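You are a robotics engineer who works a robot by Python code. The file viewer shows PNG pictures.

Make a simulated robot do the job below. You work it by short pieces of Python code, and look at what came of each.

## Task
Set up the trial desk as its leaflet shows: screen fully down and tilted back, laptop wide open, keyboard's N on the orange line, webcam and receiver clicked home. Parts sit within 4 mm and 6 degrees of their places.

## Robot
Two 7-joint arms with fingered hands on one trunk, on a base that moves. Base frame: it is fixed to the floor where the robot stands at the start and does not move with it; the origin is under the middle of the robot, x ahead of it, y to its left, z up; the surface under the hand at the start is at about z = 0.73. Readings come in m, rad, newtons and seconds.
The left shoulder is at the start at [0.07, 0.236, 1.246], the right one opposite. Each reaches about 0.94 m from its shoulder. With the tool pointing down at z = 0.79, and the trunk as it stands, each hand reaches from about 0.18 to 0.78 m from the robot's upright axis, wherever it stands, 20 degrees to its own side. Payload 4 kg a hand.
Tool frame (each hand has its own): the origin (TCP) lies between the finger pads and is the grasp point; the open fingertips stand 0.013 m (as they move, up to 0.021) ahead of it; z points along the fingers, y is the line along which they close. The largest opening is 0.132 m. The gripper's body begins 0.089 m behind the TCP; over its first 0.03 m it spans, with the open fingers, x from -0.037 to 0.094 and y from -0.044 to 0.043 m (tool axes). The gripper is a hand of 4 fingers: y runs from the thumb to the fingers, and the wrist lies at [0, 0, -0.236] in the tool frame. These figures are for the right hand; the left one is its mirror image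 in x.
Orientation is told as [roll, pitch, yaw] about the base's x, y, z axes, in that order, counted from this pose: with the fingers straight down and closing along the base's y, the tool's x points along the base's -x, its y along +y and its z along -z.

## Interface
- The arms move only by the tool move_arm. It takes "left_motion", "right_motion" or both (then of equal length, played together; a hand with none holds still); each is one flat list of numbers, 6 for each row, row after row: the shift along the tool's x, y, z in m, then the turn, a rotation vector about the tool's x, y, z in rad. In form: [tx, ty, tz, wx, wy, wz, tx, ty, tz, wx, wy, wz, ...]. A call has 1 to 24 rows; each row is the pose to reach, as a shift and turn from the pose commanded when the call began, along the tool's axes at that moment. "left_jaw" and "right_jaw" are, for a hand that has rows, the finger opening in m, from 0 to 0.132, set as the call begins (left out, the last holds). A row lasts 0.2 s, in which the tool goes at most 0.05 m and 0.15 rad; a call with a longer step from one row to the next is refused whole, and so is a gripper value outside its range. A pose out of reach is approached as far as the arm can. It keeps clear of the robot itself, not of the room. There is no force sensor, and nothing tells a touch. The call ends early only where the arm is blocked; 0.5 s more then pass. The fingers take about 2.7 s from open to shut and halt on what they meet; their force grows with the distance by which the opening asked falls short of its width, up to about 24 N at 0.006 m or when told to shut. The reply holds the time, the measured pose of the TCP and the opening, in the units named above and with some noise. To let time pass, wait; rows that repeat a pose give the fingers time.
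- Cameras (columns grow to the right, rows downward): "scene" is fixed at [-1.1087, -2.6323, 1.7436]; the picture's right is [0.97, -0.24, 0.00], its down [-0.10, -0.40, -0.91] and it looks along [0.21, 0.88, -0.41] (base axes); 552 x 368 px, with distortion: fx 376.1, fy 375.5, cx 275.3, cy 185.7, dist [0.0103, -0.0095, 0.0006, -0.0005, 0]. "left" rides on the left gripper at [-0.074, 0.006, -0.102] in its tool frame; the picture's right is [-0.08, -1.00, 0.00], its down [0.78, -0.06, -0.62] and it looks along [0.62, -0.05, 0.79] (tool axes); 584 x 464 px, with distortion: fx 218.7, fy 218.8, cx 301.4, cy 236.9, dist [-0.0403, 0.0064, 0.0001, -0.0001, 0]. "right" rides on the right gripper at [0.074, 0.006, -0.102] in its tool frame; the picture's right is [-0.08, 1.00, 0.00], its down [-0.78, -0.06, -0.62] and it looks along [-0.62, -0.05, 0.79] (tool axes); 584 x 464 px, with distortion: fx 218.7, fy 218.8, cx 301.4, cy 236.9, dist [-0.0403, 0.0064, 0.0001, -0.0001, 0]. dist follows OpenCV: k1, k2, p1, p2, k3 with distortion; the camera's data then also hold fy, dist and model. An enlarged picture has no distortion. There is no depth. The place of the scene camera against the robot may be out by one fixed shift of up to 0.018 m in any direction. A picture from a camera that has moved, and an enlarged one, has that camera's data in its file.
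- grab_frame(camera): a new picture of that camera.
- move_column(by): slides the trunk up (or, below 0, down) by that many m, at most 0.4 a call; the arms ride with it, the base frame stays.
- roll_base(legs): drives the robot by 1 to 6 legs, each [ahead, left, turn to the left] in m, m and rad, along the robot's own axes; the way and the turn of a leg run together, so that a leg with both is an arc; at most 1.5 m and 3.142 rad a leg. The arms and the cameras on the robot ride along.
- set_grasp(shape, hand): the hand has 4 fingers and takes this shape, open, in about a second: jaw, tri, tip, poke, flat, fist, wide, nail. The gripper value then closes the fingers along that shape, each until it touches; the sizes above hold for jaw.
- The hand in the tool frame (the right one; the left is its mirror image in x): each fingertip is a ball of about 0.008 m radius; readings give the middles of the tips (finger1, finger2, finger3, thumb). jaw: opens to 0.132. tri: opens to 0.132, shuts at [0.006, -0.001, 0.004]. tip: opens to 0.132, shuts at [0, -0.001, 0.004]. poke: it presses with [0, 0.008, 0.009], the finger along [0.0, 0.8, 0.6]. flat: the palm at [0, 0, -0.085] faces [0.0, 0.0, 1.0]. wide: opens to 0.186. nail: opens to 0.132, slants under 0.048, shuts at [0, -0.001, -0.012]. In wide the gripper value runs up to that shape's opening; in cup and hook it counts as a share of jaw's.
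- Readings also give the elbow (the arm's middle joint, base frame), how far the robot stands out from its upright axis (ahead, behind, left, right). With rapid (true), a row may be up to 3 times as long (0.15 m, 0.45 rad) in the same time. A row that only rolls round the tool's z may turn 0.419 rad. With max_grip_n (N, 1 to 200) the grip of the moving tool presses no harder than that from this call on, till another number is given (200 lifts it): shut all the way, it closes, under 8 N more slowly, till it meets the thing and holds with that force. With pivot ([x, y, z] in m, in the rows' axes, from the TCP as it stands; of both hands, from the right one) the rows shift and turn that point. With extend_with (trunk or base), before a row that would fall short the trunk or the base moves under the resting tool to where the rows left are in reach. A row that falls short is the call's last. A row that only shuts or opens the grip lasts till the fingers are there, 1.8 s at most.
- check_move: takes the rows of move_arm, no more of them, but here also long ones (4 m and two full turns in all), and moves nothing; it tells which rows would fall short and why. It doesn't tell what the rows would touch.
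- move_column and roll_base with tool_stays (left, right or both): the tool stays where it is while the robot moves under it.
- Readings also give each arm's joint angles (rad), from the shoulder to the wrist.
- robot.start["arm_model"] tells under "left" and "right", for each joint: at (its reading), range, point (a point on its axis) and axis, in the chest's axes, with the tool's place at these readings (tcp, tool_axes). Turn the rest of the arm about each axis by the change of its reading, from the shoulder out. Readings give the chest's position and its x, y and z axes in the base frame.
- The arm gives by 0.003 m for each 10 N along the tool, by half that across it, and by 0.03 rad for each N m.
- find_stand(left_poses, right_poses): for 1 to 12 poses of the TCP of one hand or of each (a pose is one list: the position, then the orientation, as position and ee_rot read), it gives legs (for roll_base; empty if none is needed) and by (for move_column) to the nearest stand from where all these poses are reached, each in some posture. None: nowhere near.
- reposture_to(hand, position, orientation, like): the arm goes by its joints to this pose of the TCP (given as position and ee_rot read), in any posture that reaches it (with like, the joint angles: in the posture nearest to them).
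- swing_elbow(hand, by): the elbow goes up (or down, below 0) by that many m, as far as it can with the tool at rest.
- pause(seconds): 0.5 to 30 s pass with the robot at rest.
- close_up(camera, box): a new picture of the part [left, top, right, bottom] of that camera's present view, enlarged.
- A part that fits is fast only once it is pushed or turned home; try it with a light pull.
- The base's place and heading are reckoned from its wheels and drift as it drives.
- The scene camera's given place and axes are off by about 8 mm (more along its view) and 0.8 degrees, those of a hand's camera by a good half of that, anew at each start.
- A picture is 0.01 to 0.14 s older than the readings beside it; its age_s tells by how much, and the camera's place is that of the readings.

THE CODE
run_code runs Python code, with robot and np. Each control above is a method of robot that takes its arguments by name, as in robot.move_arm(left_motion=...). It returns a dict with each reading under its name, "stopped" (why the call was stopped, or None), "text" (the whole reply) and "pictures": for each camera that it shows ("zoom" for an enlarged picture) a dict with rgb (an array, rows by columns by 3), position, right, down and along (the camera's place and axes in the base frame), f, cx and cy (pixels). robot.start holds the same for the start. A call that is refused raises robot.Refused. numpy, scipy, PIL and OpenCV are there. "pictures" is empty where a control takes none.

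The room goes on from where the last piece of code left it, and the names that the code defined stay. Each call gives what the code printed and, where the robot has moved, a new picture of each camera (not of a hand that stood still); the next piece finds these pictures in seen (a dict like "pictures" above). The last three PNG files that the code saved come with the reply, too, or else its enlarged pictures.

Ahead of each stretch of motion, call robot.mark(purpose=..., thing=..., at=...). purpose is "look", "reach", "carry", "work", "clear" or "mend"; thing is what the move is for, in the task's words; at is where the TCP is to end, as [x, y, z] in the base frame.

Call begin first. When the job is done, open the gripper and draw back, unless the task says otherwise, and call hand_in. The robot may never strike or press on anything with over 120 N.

Request:
begin()

```text
The code runs in /workdir/runs/start0.
t: 0.0
left_position: [0.416, 0.249, 1.21]
left_ee_rot: [0.001, -0.001, 0.001]
left_grip_width: 0.1317
left_shape: jaw
left_fingertips: [[-0.0229, 0.0749, 0.0044], [0.0004, 0.0747, 0.0057], [0.0228, 0.0736, 0.0054], [-0.0006, -0.0759, 0.004]]
left_joint angles: [-0.185, 2.555, 0.641, 2.07, -1.162, 0.932, -1.998]
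left_elbow: [0.1498, 0.4117, 1.536]
right_position: [0.5435, -0.1316, 1.1765]
right_ee_rot: [0.0, 0.004, -0.003]
right_grip_width: 0.132
right_shape: jaw
right_fingertips: [[0.023, 0.0743, 0.0045], [0.0001, 0.0746, 0.0051], [-0.0231, 0.0747, 0.0057], [0.0006, -0.0754, 0.0041]]
right_joint angles: [2.36, 0.344, -2.044, 1.532, -1.461, 0.735, 1.049]
right_elbow: [0.3173, -0.3268, 1.4754]
trunk travel left (down, up): [-0.725, 0.215]
robot x, y, heading: [0.002, -0.0007, -0.002]
stands out: [0.598, 0.288, 0.494, 0.406]
chest position: [0.0034, 0.0003, 1.2463]
chest axes: [[1.0, 0.0, -0.0031], [0.0, 1.0, -0.0005], [0.0031, 0.0005, 1.0]]
at 0 s; pictures: scene, right, left
```

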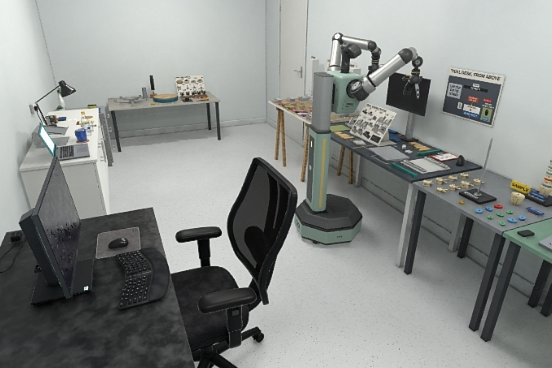

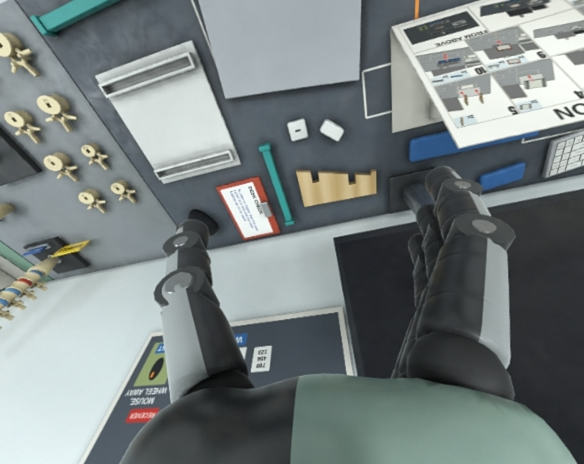

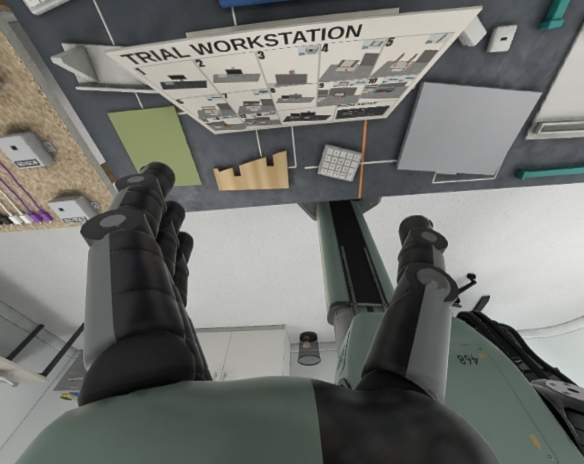

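```python
import PIL.Image as Image, numpy as np
print(robot.start.keys())
print(robot.start['arm_model'])
def save(p,name,scale=1):
    im=Image.fromarray(p['rgb'] if isinstance(p,dict) else p)
    if scale!=1: im=im.resize((int(im.width*scale),int(im.height*scale)),Image.LANCZOS)
    im.save(name)
r=robot.close_up(camera='scene',box=[340,60,520,200]); 
print(r['text']); print({k:v for k,v in r['pictures']['zoom'].items() if k!='rgb'}, r['pictures']['zoom']['rgb'].shape)
save(r['pictures']['zoom'],'a.png')
r=robot.close_up(camera='scene',box=[435,60,515,135]); save(r['pictures']['zoom'],'b.png')
r=robot.close_up(camera='left',box=[110,0,490,150]); save(r['pictures']['zoom'],'c.png')
```

```text
dict_keys(['stopped', 'text', 't', 'left_position', 'left_ee_rot', 'left_grip_width', 'left_shape', 'left_fingertips', 'left_joint angles', 'left_elbow', 'right_position', 'right_ee_rot', 'right_grip_width', 'right_shape', 'right_fingertips', 'right_joint angles', 'right_elbow', 'trunk travel left (down, up)', 'robot x, y, heading', 'stands out', 'chest position', 'chest axes', 'pictures', 'arm_model'])
{'left': {'at': [-0.18431, 2.55569, 0.64106, 2.06996, -1.16152, 0.9327, -1.99805], 'range': [[-1.15192, 2.96706], [-0.40143, 2.56563], [-2.56563, 2.56563], [0.03491, 2.51327], [-1.46608, 1.46608], [-2.00713, 2.00713], [-3.00197, 3.00197]], 'point': [[0.0662, 0.1616, 0.0006], [0.0662, 0.2349, 0.0006], [0.0818, 0.2925, 0.086], [0.145, 0.4112, 0.2911], [0.3503, 0.2222, 0.2508], [0.4079, 0.2484, 0.2044], [0.4082, 0.2484, 0.1494]], 'axis': [[0.0, -1.0, -0.0005], [0.9836, 0.0001, -0.1802], [-0.1501, -0.5525, -0.8199], [0.5083, 0.6681, -0.5433], [-0.5377, -0.2465, -0.8063], [-0.4148, 0.9099, -0.0016], [-0.0053, -0.0007, 1.0]], 'slides': [False, False, False, False, False, False, False],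 'tcp': [0.4091, 0.2486, -0.0319], 'tool_axes': [[-1.0, -0.0005, -0.0053], [-0.0005, 1.0, 0.0007], [0.0053, 0.0007, -1.0]]}, 'right': {'at': [2.36038, 0.34435, -2.04308, 1.53188, -1.46067, 0.73513, 1.04842], 'range': [[-1.15192, 2.96706], [-0.40143, 2.56563], [-2.56563, 2.56563], [0.03491, 2.51327], [-1.46608, 1.46608], [-2.00713, 2.00713], [-3.00197, 3.00197]], 'point': [[0.0662, -0.1629, 0.0004], [0.0662, -0.2361, 0.0004], [0.135, -0.2714, 0.0702], [0.3125, -0.3272, 0.2299], [0.4896, -0.1079, 0.229], [0.5355, -0.1341, 0.171], [0.5358, -0.1341, 0.116]], 'axis': [[0.0, -1.0, -0.0005], [0.7122, 0.0004, -0.702], [0.6608, -0.338, 0.6702], [-0.5264, 0.4278, 0.7348], [0.6394, -0.3704, 0.6738], [0.4992, 0.8665, 0.0027], [0.0049, 0.0003, -1.0]], 'slides': [False, False, False, False, False, False, False], 'tcp': [0.5366, -0.1341, -0.0653], 'tool_axes': [[-1.0, 0.0003, -0.0049], [0.0003, 1.0, 0.0003], [0.0049, 0.0003, -1.0]]}}
2.66 times; it has an f, cx and cy of its own
{'position': array([-1.1087, -2.6323,  1.7436]), 'right': array([ 0.972 , -0.2351,  0.    ]), 'down': array([-0.0973, -0.4022, -0.9104]), 'along': array([ 0.214 ,  0.8849, -0.4138]), 'f': 999.0, 'cx': -134.6, 'cy': 334.2, 'age_s': 0.071} (372, 552, 3)
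at 0 s; pictures: a.png, b.png, c.png
```

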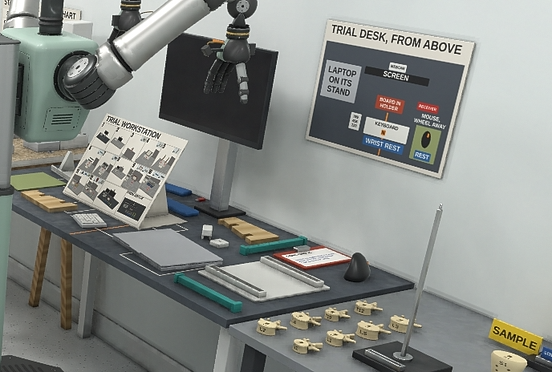

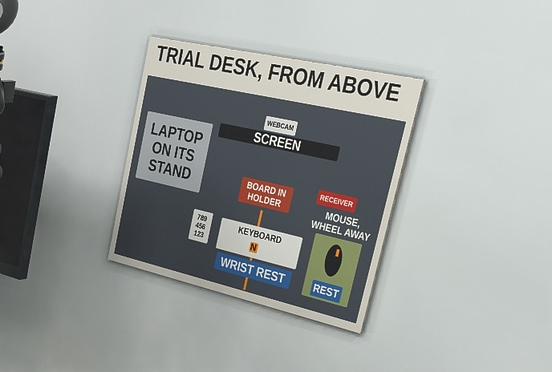

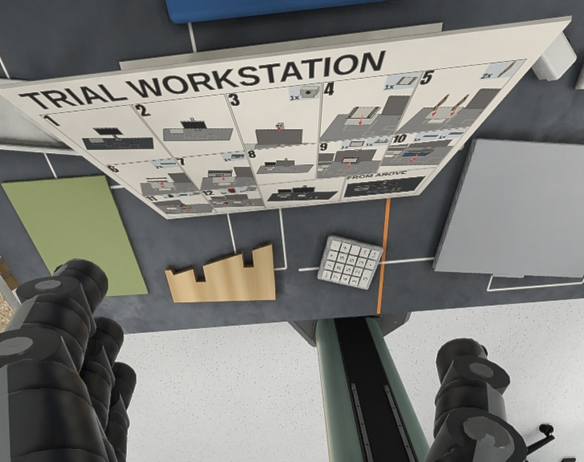

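```python
import cv2
def zoom(cam,box,name=None,rot=False,scale=1):
    r=robot.close_up(camera=cam,box=[int(b) for b in box]); p=r['pictures']['zoom']
    if name:
        a=p['rgb']
        if rot: a=a[::-1,::-1].copy()
        save(a,name,scale)
    return p
p1=zoom('scene',[345,98,405,148],'a.png',scale=2)
p2=zoom('right',[385,0,584,155],'b.png',rot=True,scale=2)
p3=zoom('left',[115,30,305,140],'c.png',scale=2)
for k,v in robot.start['pictures'].items(): print(k,{a:b for a,b in v.items() if a!='rgb'})
```

```text
scene {'position': array([-1.1087, -2.6323,  1.7436]), 'right': array([ 0.972 , -0.2351,  0.    ]), 'down': array([-0.0973, -0.4022, -0.9104]), 'along': array([ 0.214 ,  0.8849, -0.4138]), 'f': 376.1, 'cx': 275.3, 'cy': 185.7, 'fy': 375.5, 'dist': array([ 0.0103, -0.0095,  0.0006, -0.0005,  0.    ]), 'model': 'radial', 'age_s': 0.071}
right {'position': array([ 0.4691, -0.1273,  1.279 ]), 'right': array([ 0.0776,  0.997 , -0.0019]), 'down': array([ 0.7852, -0.0599,  0.6164]), 'along': array([ 0.6143, -0.0493, -0.7875]), 'f': 218.7, 'cx': 301.4, 'cy': 236.9, 'fy': 218.8, 'dist': array([-0.0403,  0.0064,  0.0001, -0.0001,  0.    ]), 'model': 'radial', 'age_s': 0.071}
left {'position': array([0.49  , 0.2539, 1.3126]), 'right': array([ 0.0795, -0.9969, -0.0015]), 'down': array([-0.7845, -0.0635,  0.6168]), 'along': array([-0.615 , -0.0479, -0.7871]), 'f': 218.7, 'cx': 301.4, 'cy': 236.9, 'fy': 218.8, 'dist': array([-0.0403,  0.0064,  0.0001, -0.0001,  0.    ]), 'model': 'radial', 'age_s': 0.073}
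at 0 s; pictures: a.png, b.png, c.png
```

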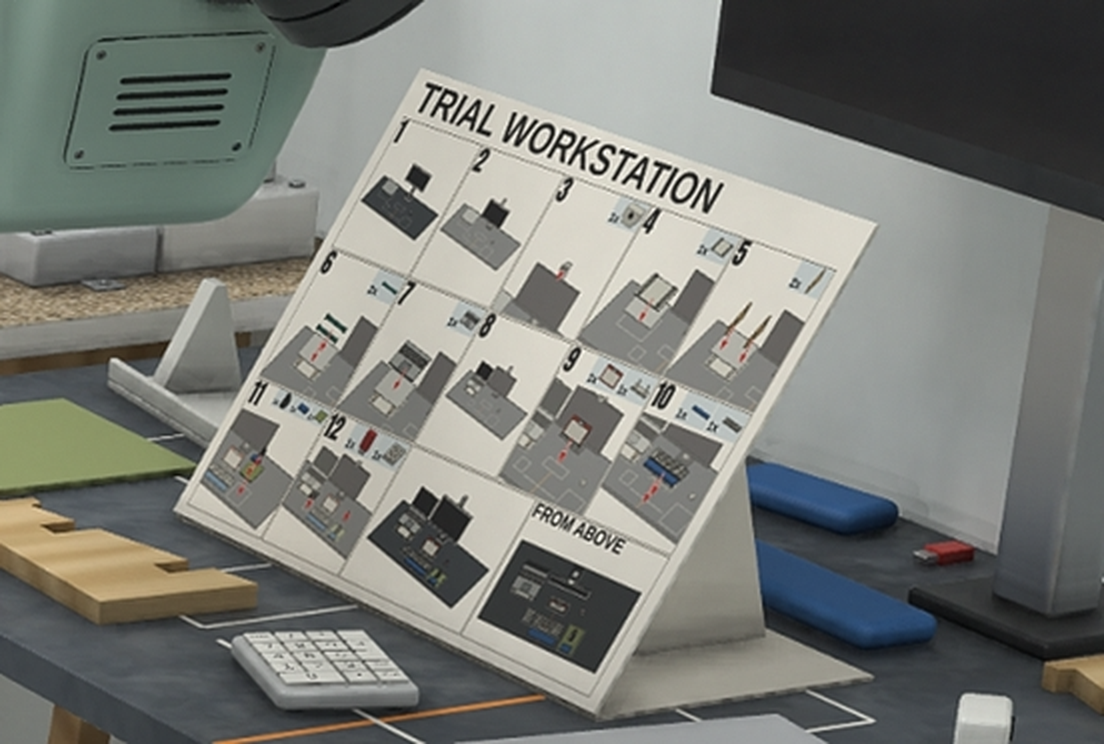

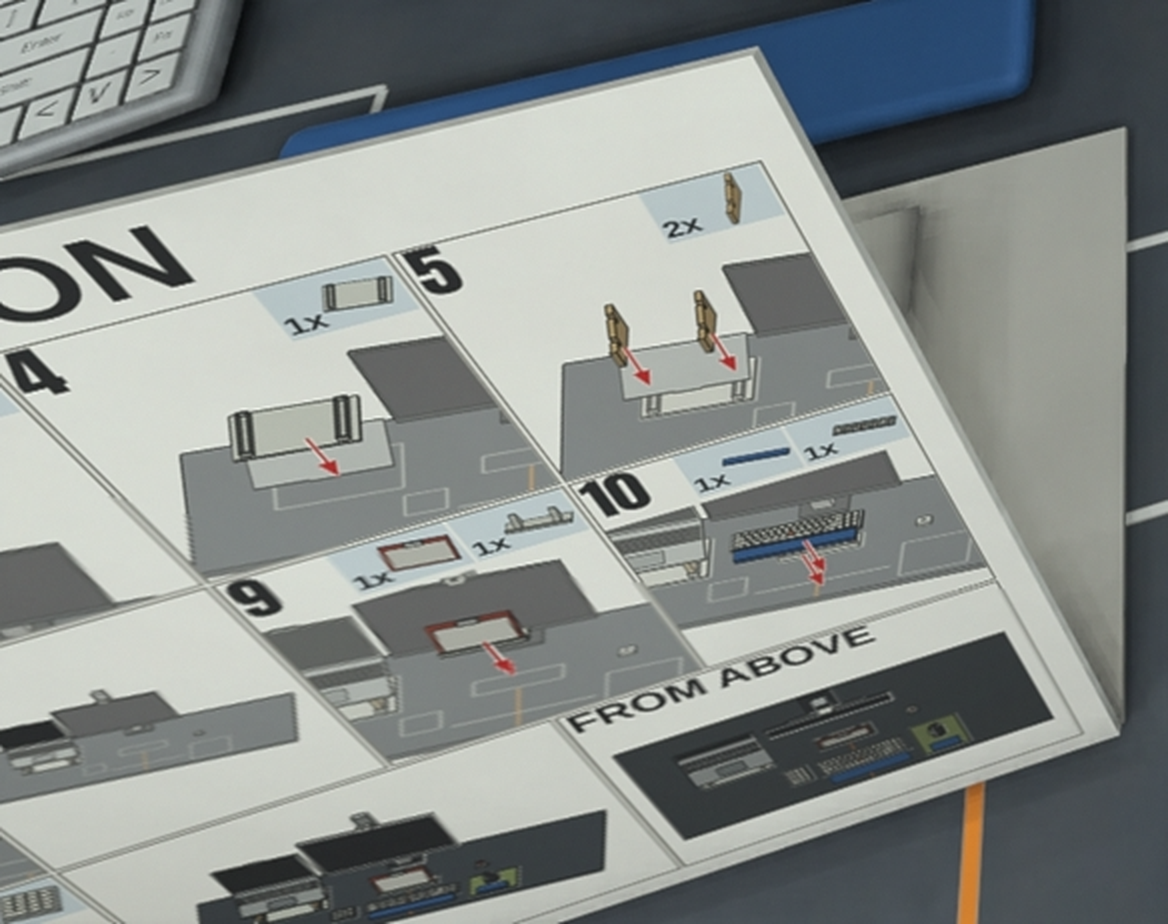

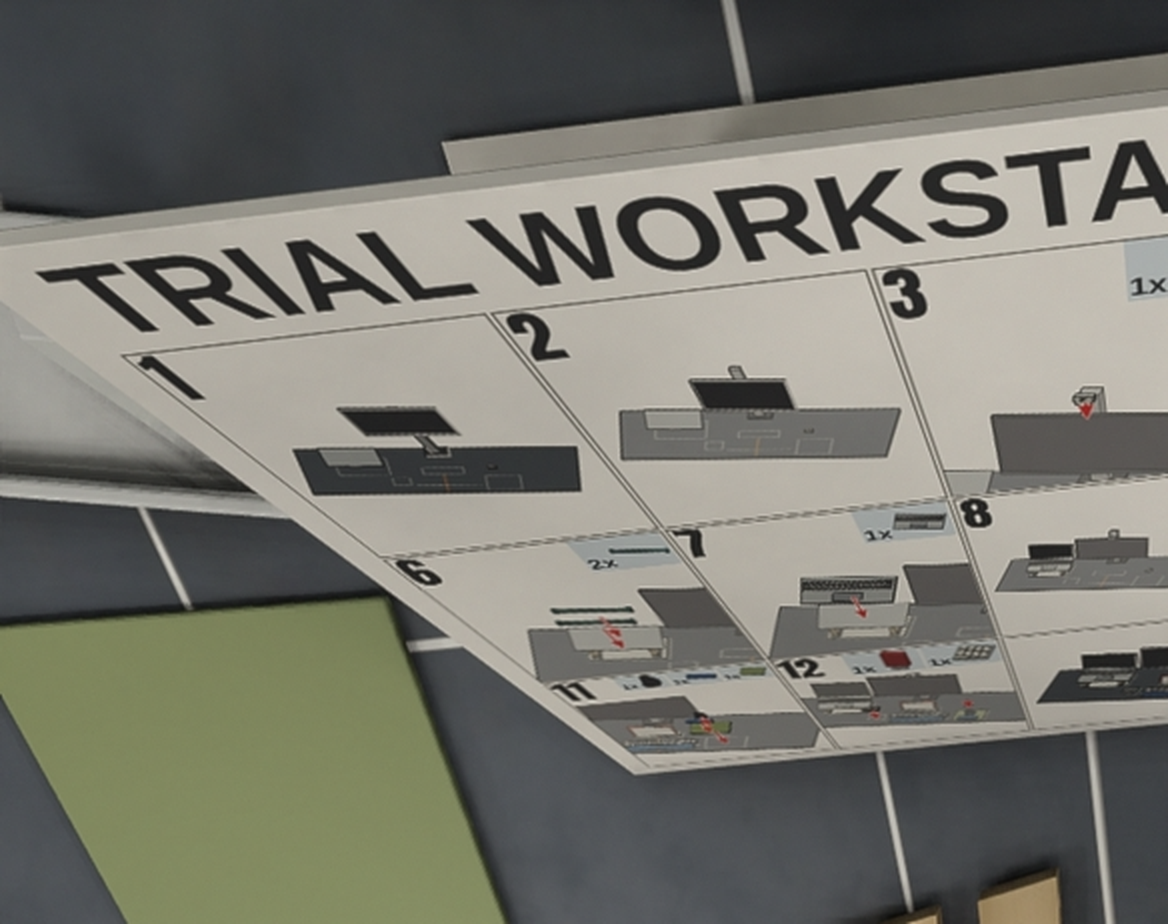

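```python
import pickle, os
def proj(p,P):
    P=np.asarray(P,float); d=P-p['position']
    x=d@p['right']; y=d@p['down']; z=d@p['along']
    z=np.where(z>1e-4,z,np.nan)
    x=x/z;y=y/z
    if 'dist' in p:
        k1,k2,p1,p2,k3=p['dist']; r2=x*x+y*y
        f=1+k1*r2+k2*r2*r2+k3*r2**3
        x,y=x*f+2*p1*x*y+p2*(r2+2*x*x), y*f+p1*(r2+2*y*y)+2*p2*x*y
    return np.stack([p['cx']+p['f']*x,p['cy']+p.get('fy',p['f'])*y],-1)
def ray(p,uv):
    x=(uv[0]-p['cx'])/p['f']; y=(uv[1]-p['cy'])/p.get('fy',p['f'])
    if 'dist' in p:
        k1,k2,p1,p2,k3=p['dist']; x0,y0=x,y
        for i in range(30):
            r2=x*x+y*y; f=1+k1*r2+k2*r2*r2+k3*r2**3
            x=(x0-2*p1*x*y-p2*(r2+2*x*x))/f; y=(y0-p1*(r2+2*y*y)-2*p2*x*y)/f
    d=p['right']*x+p['down']*y+p['along']; return d/np.linalg.norm(d)
def onz(p,uv,z):
    d=ray(p,uv); return p['position']+d*(z-p['position'][2])/d[2]
def tri(obs):
    A=np.zeros((3,3));b=np.zeros(3)
    for p,uv in obs:
        d=ray(p,uv); M=np.eye(3)-np.outer(d,d); A+=M; b+=M@p['position']
    X=np.linalg.solve(A,b)
    return X,[float(np.linalg.norm((np.eye(3)-np.outer(ray(p,uv),ray(p,uv)))@(X-p['position']))) for p,uv in obs]
def tiles(cam,nx=3,ny=3):
    W,H=(552,368) if cam=='scene' else (584,464)
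    out=[]
    for i in range(nx):
        for j in range(ny):
            out.append(zoom(cam,[max(0,W*i/nx-6),max(0,H*j/ny-6),min(W,W*(i+1)/nx+6),min(H,H*(j+1)/ny+6)]))
    return out
def sample(ps,P):
    if isinstance(ps,dict): ps=[ps]
    img=np.zeros(P.shape[:2]+(3,),np.uint8); best=np.full(P.shape[:2],-1.)
    for p in ps:
        uv=proj(p,P).astype(np.float32); H,W=p['rgb'].shape[:2]
        m=np.minimum(np.minimum(uv[...,0],W-1-uv[...,0]),np.minimum(uv[...,1],H-1-uv[...,1]))
        m=np.nan_to_num(m,nan=-1); uv=np.nan_to_num(uv,nan=-10)
        sc=np.where(m>=0,p['f']+np.minimum(m,40)*3,-1)
        im=cv2.remap(p['rgb'],uv[...,0],uv[...,1],cv2.INTER_CUBIC)
        k=sc>best; img[k]=im[k]; best[k]=sc[k]
    return img
def ortho(ps,xr,yr,z,res=0.001,name=None,grid=0.05,marks=None):
    # picture up = +x, picture right = -y
    xs=np.arange(xr[1],xr[0],-res); ys=np.arange(yr[1],yr[0],-res)
    X,Y=np.meshgrid(xs,ys,indexing='ij'); P=np.stack([X,Y,np.full_like(X,z)],-1)
    img=sample(ps,P)
    if name:
        o=img.copy()
        if grid:
            g=o.copy()
            for x in np.arange(np.ceil(xr[0]/grid)*grid,xr[1],grid):
                r=int(round((xr[1]-x)/res)); cv2.line(g,(0,r),(o.shape[1],r),(255,255,0),1)
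            for y in np.arange(np.ceil(yr[0]/grid)*grid,yr[1],grid):
                c=int(round((yr[1]-y)/res)); cv2.line(g,(c,0),(c,o.shape[0]),(255,255,0),1)
            o=cv2.addWeighted(o,0.78,g,0.22,0)
            for x in np.arange(np.ceil(xr[0]/grid)*grid,xr[1],grid):
                r=int(round((xr[1]-x)/res)); cv2.putText(o,'%.2f'%x,(2,r-2),0,0.4,(255,255,0),1)
            for y in np.arange(np.ceil(yr[0]/grid)*grid,yr[1],grid):
                c=int(round((yr[1]-y)/res)); cv2.putText(o,'%.2f'%y,(c+2,12),0,0.4,(255,255,0),1)
        if marks is not None:
            for m in marks:
                cv2.drawMarker(o,(int(round((yr[1]-m[1])/res)),int(round((xr[1]-m[0])/res))),(255,0,255),cv2.MARKER_CROSS,10,1)
        save(o,name)
    return img
TR0=tiles('right',4,4); TL0=tiles('left',4,4)
ortho(TR0,(0.2,1.1),(-0.8,0.7),0.73,0.001,'a.png',0.1)
ortho(TL0,(0.15,0.8),(-0.5,0.95),0.73,0.001,'b.png',0.1)
```

```text
at 0 s; pictures: a.png, b.png
```

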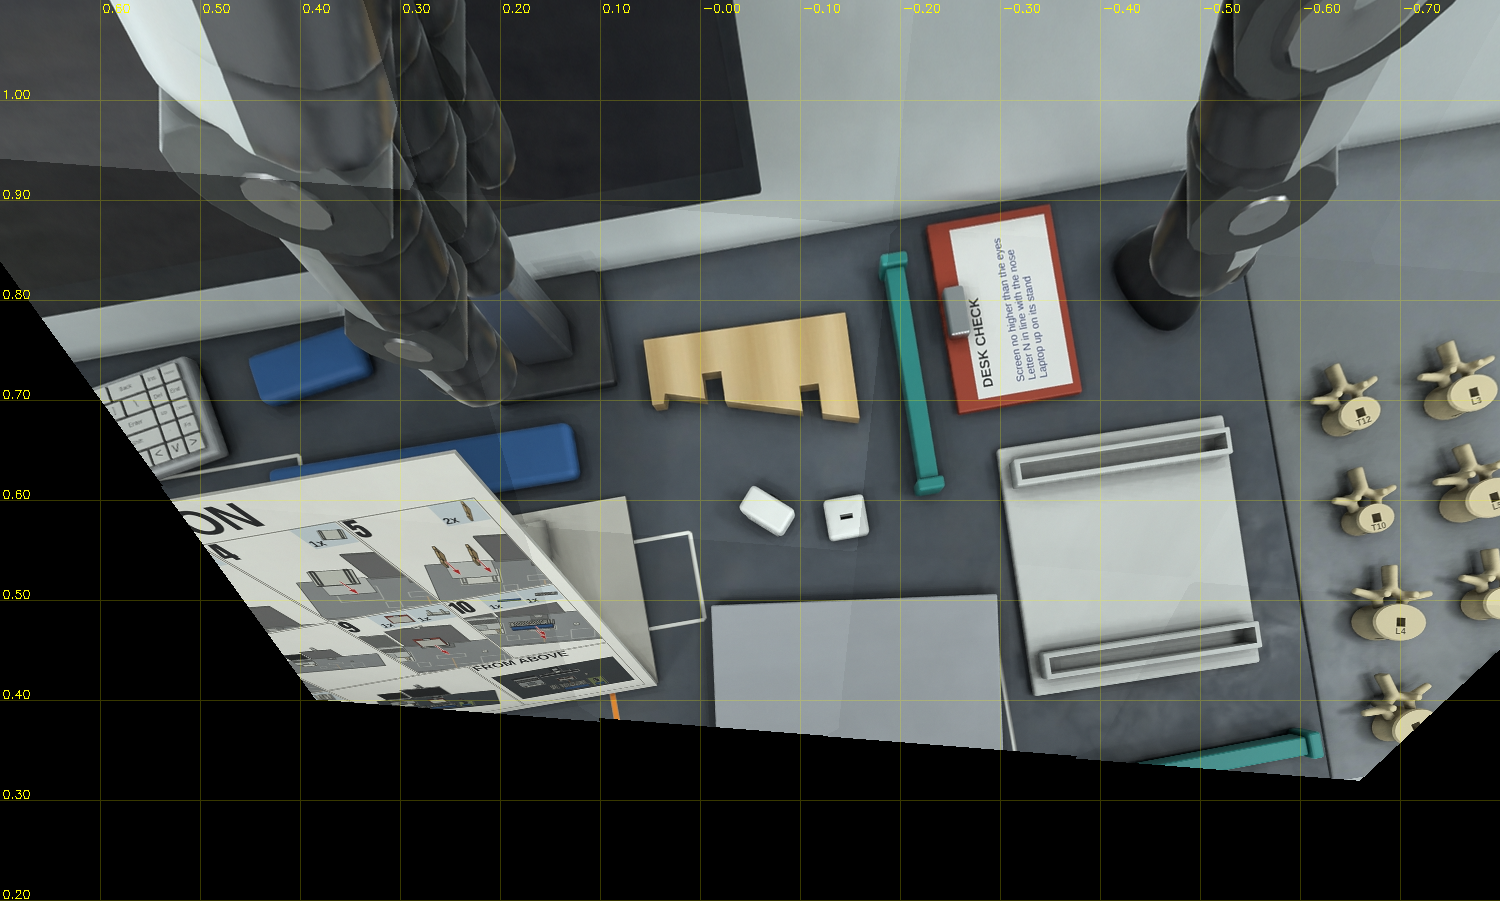

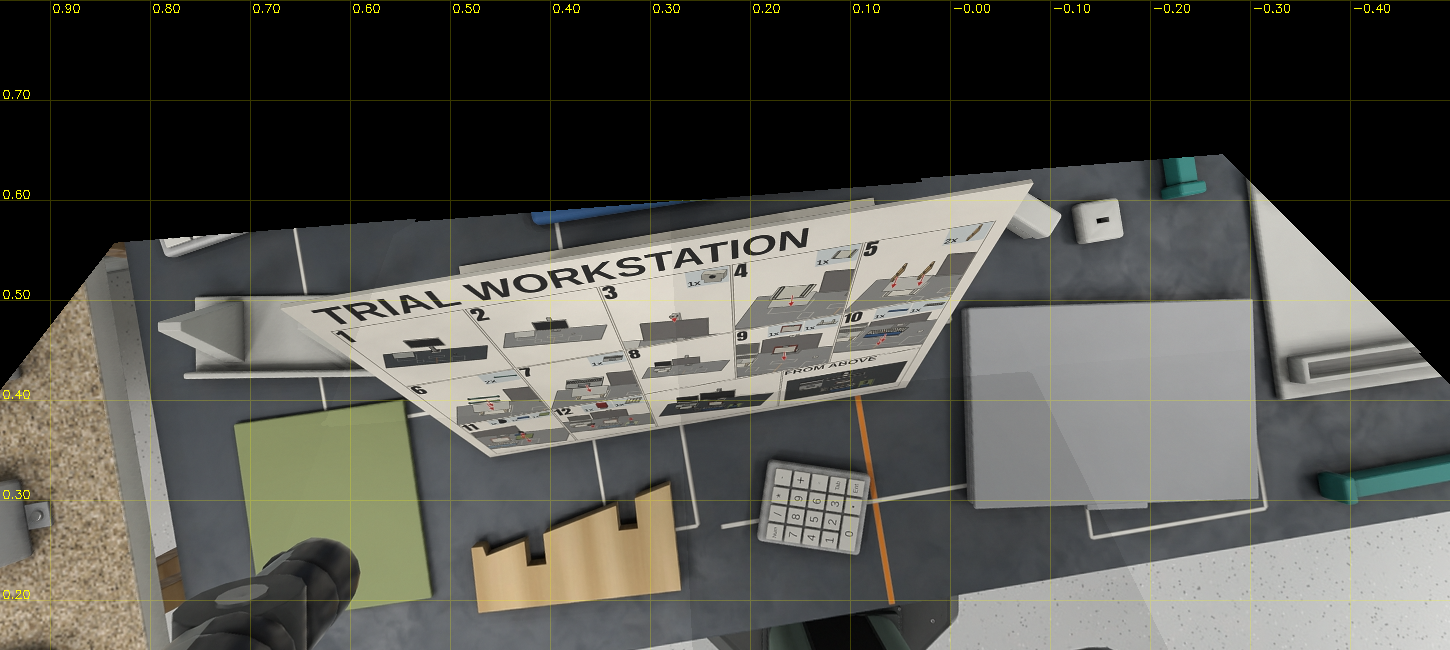

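```python
import time
S1=zoom('scene',[318,112,380,154],'a.png',scale=2.4)
S2=zoom('scene',[368,128,430,170],'b.png',scale=2.4)
S3=zoom('scene',[405,138,480,188],'c.png',scale=2.4)
print(S1['f'],S1['rgb'].shape)
```

```text
3324.1 (372, 552, 3)
at 0 s; pictures: a.png, b.png, c.png
```

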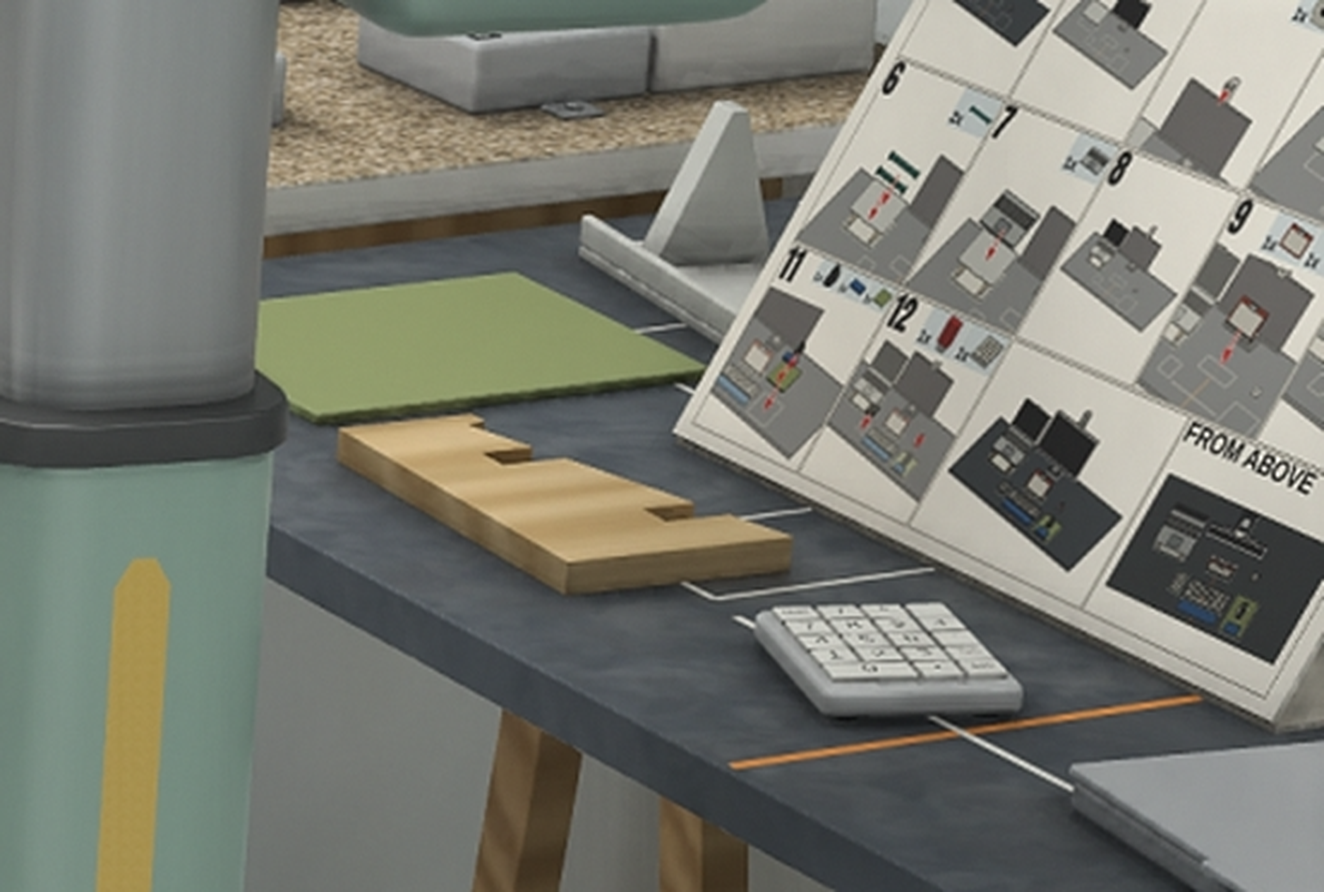

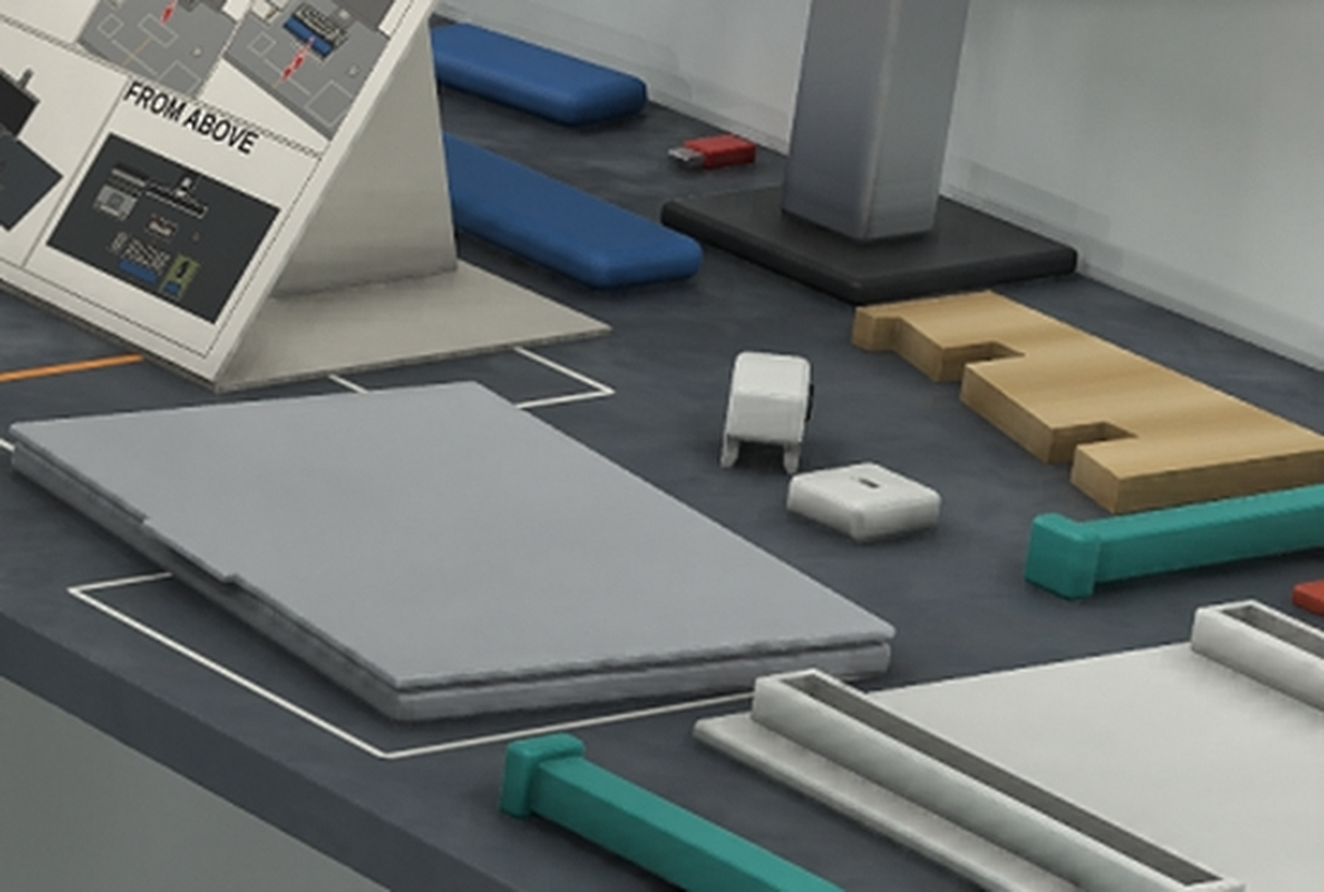

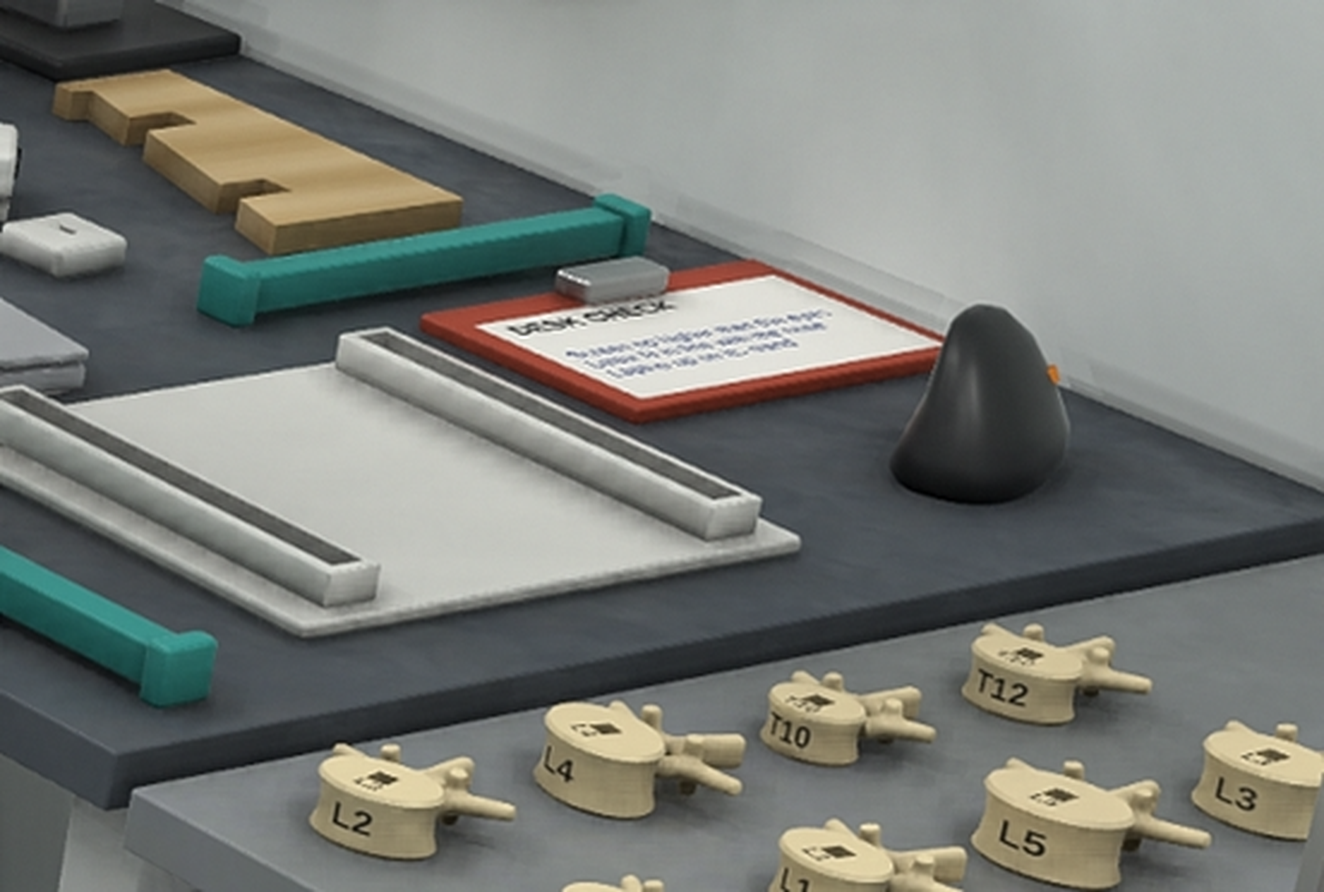

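```python
# leaflet corners
TRc,e=tri([(p1,(877/2,223/2)),(p2,(583-757/2,463-48/2))]); print(TRc,e)
BR,e=tri([(p1,(600/2,719/2)),(p2,(583-1118/2,463-735/2))]); print(BR,e)
TLc,e=tri([(p1,(421/2,69/2)),(p3,(-15/2,236/2))]); print(TLc,e)
BL,e=tri([(p1,(175/2,514/2)),(p3,(636/2,774/2))]); print(BL,e)
def leaf(ps,s0,s1,t0,t1,res,name,TLc=TLc,TRc=TRc,BL=BL,BR=BR):
    s=np.arange(s0,s1,res/0.42); t=np.arange(t0,t1,res/0.3)
    T,S=np.meshgrid(t,s,indexing='ij')
    P=((1-S)*(1-T))[...,None]*TLc+(S*(1-T))[...,None]*TRc+((1-S)*T)[...,None]*BL+(S*T)[...,None]*BR
    save(sample(ps,P),name)
ZS=[zoom('scene',[x,y,x+36,y+24]) for x in (350,365) for y in (100,112,124)]
leaf(ZS,0,1,0,1,0.0003,'a.png')
ZL=[zoom('left',[x,y,x+97,y+77]) for x in (105,185,265,345,400) for y in (0,62)]
leaf(ZL,0,1,0,1,0.0003,'b.png')
ZR=[zoom('right',[x,y,x+97,y+77]) for x in (385,440,487) for y in (0,40,80)]
leaf(ZR,0.35,1,0,1,0.00025,'c.png')
```

```text
[0.5498429  0.04818659 1.02447565] [0.0046091414368863645, 0.00460914143688639]
[0.41416938 0.03865323 0.75597734] [0.004944791063257759, 0.0049447910632577]
[0.48637914 0.45843874 1.02337559] [0.009318794228042639, 0.009318794228042241]
[0.34464664 0.45339699 0.75831093] [0.006364075190856773, 0.0063640751908566615]
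at 0 s; pictures: a.png, b.png, c.png
```

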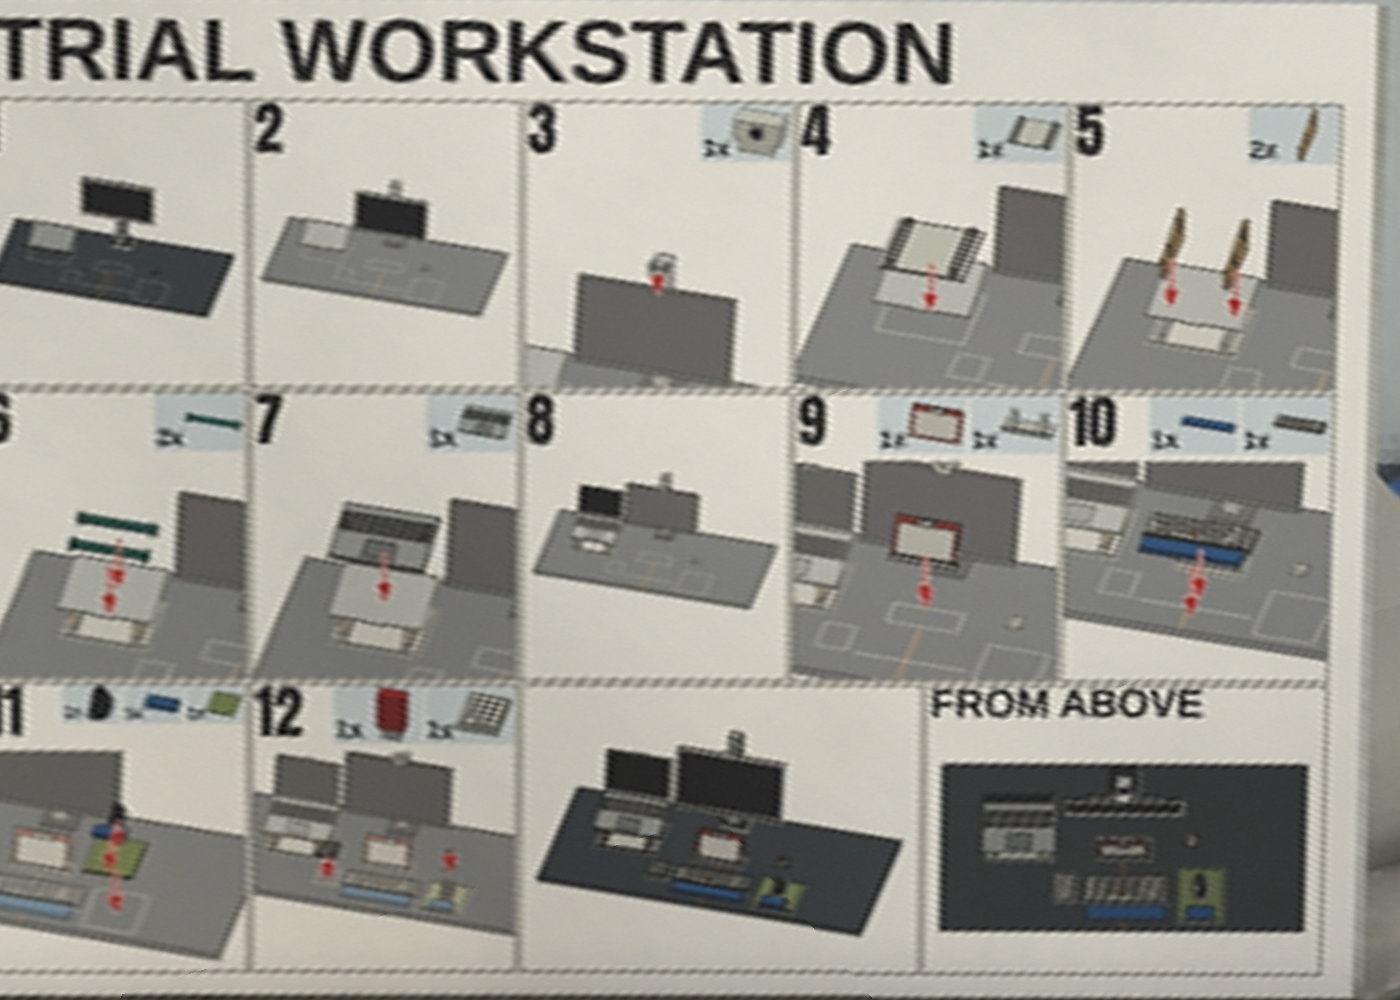

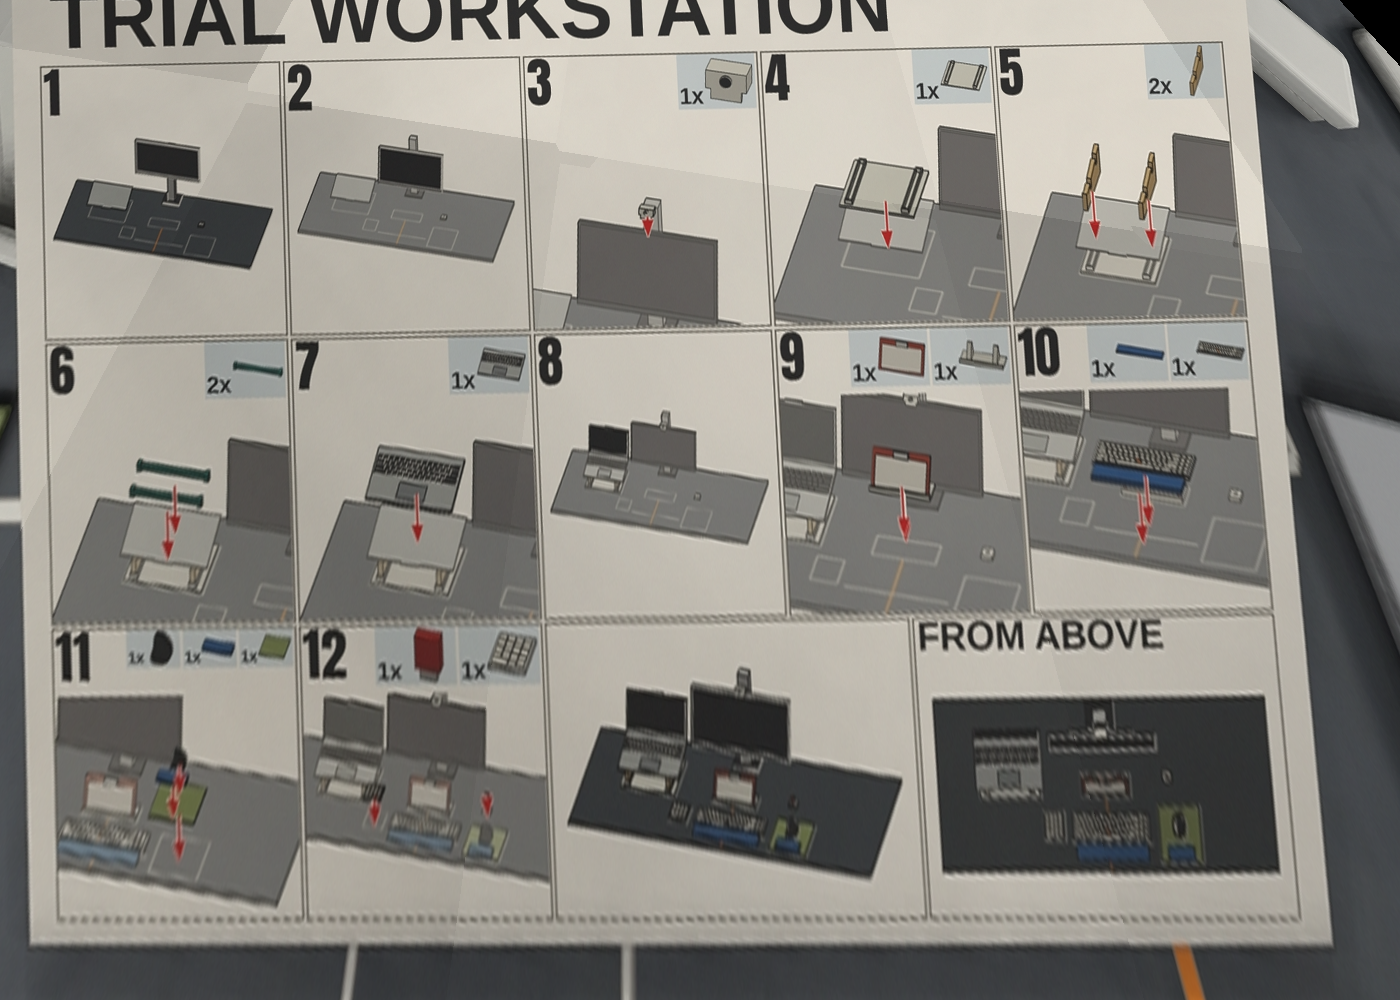

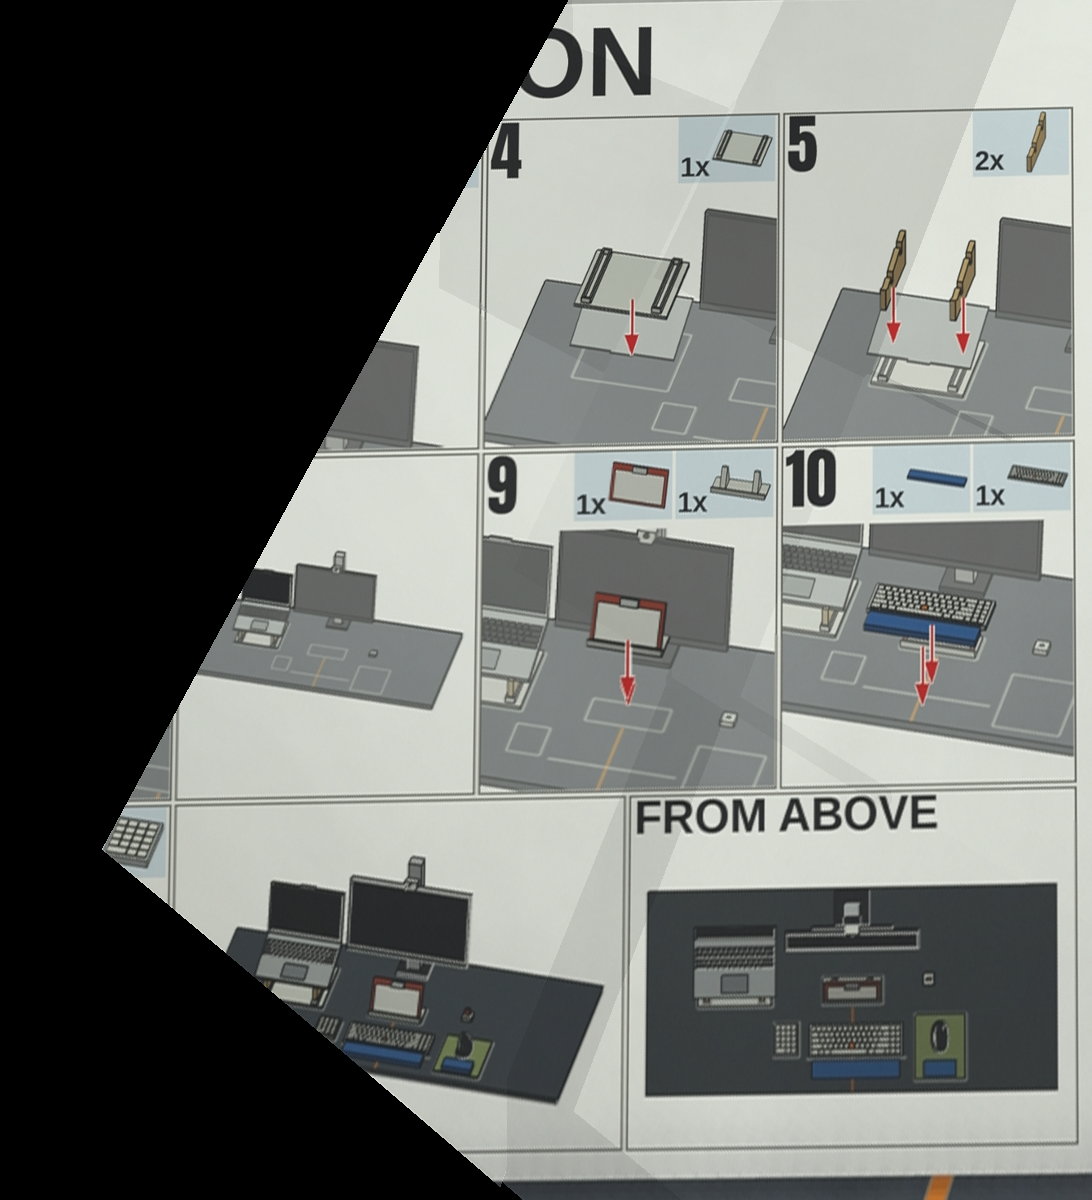

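```python
rs=[robot.grab_frame(camera='right') for i in range(6)]
print(rs[0].keys()); print(rs[0]['text'])
for r in rs:
    p=r['pictures']['right']; print(p['position'],p['along'],p['right'], r.get('right_position'))
print(ZR[0]['position'],ZR[0]['along'],ZR[1]['position'],ZR[1]['along'])
S4=zoom('scene',[375,62,455,148],'a.png',scale=2.4)
zoom('right',[320,150,584,330],'b.png',rot=True,scale=1.6)
zoom('scene',[280,20,440,250],'c.png',scale=2.4);
```

```text
dict_keys(['stopped', 'text', 'taken', 'pictures'])
taken
[ 0.4691 -0.1273  1.279 ] [ 0.6143 -0.0493 -0.7875] [ 0.0776  0.997  -0.0019] None
[ 0.4691 -0.1273  1.279 ] [ 0.6143 -0.0493 -0.7875] [ 0.0776  0.997  -0.0019] None
[ 0.4691 -0.1273  1.279 ] [ 0.6143 -0.0493 -0.7875] [ 0.0776  0.997  -0.0019] None
[ 0.4691 -0.1273  1.279 ] [ 0.6143 -0.0493 -0.7875] [ 0.0776  0.997  -0.0019] None
[ 0.4691 -0.1273  1.279 ] [ 0.6143 -0.0493 -0.7875] [ 0.0776  0.997  -0.0019] None
[ 0.4691 -0.1273  1.279 ] [ 0.6143 -0.0493 -0.7875] [ 0.0776  0.997  -0.0019] None
[ 0.4691 -0.1273  1.279 ] [ 0.6143 -0.0493 -0.7875] [ 0.4691 -0.1273  1.279 ] [ 0.6143 -0.0493 -0.7875]
at 0 s; pictures: a.png, b.png, c.png
```

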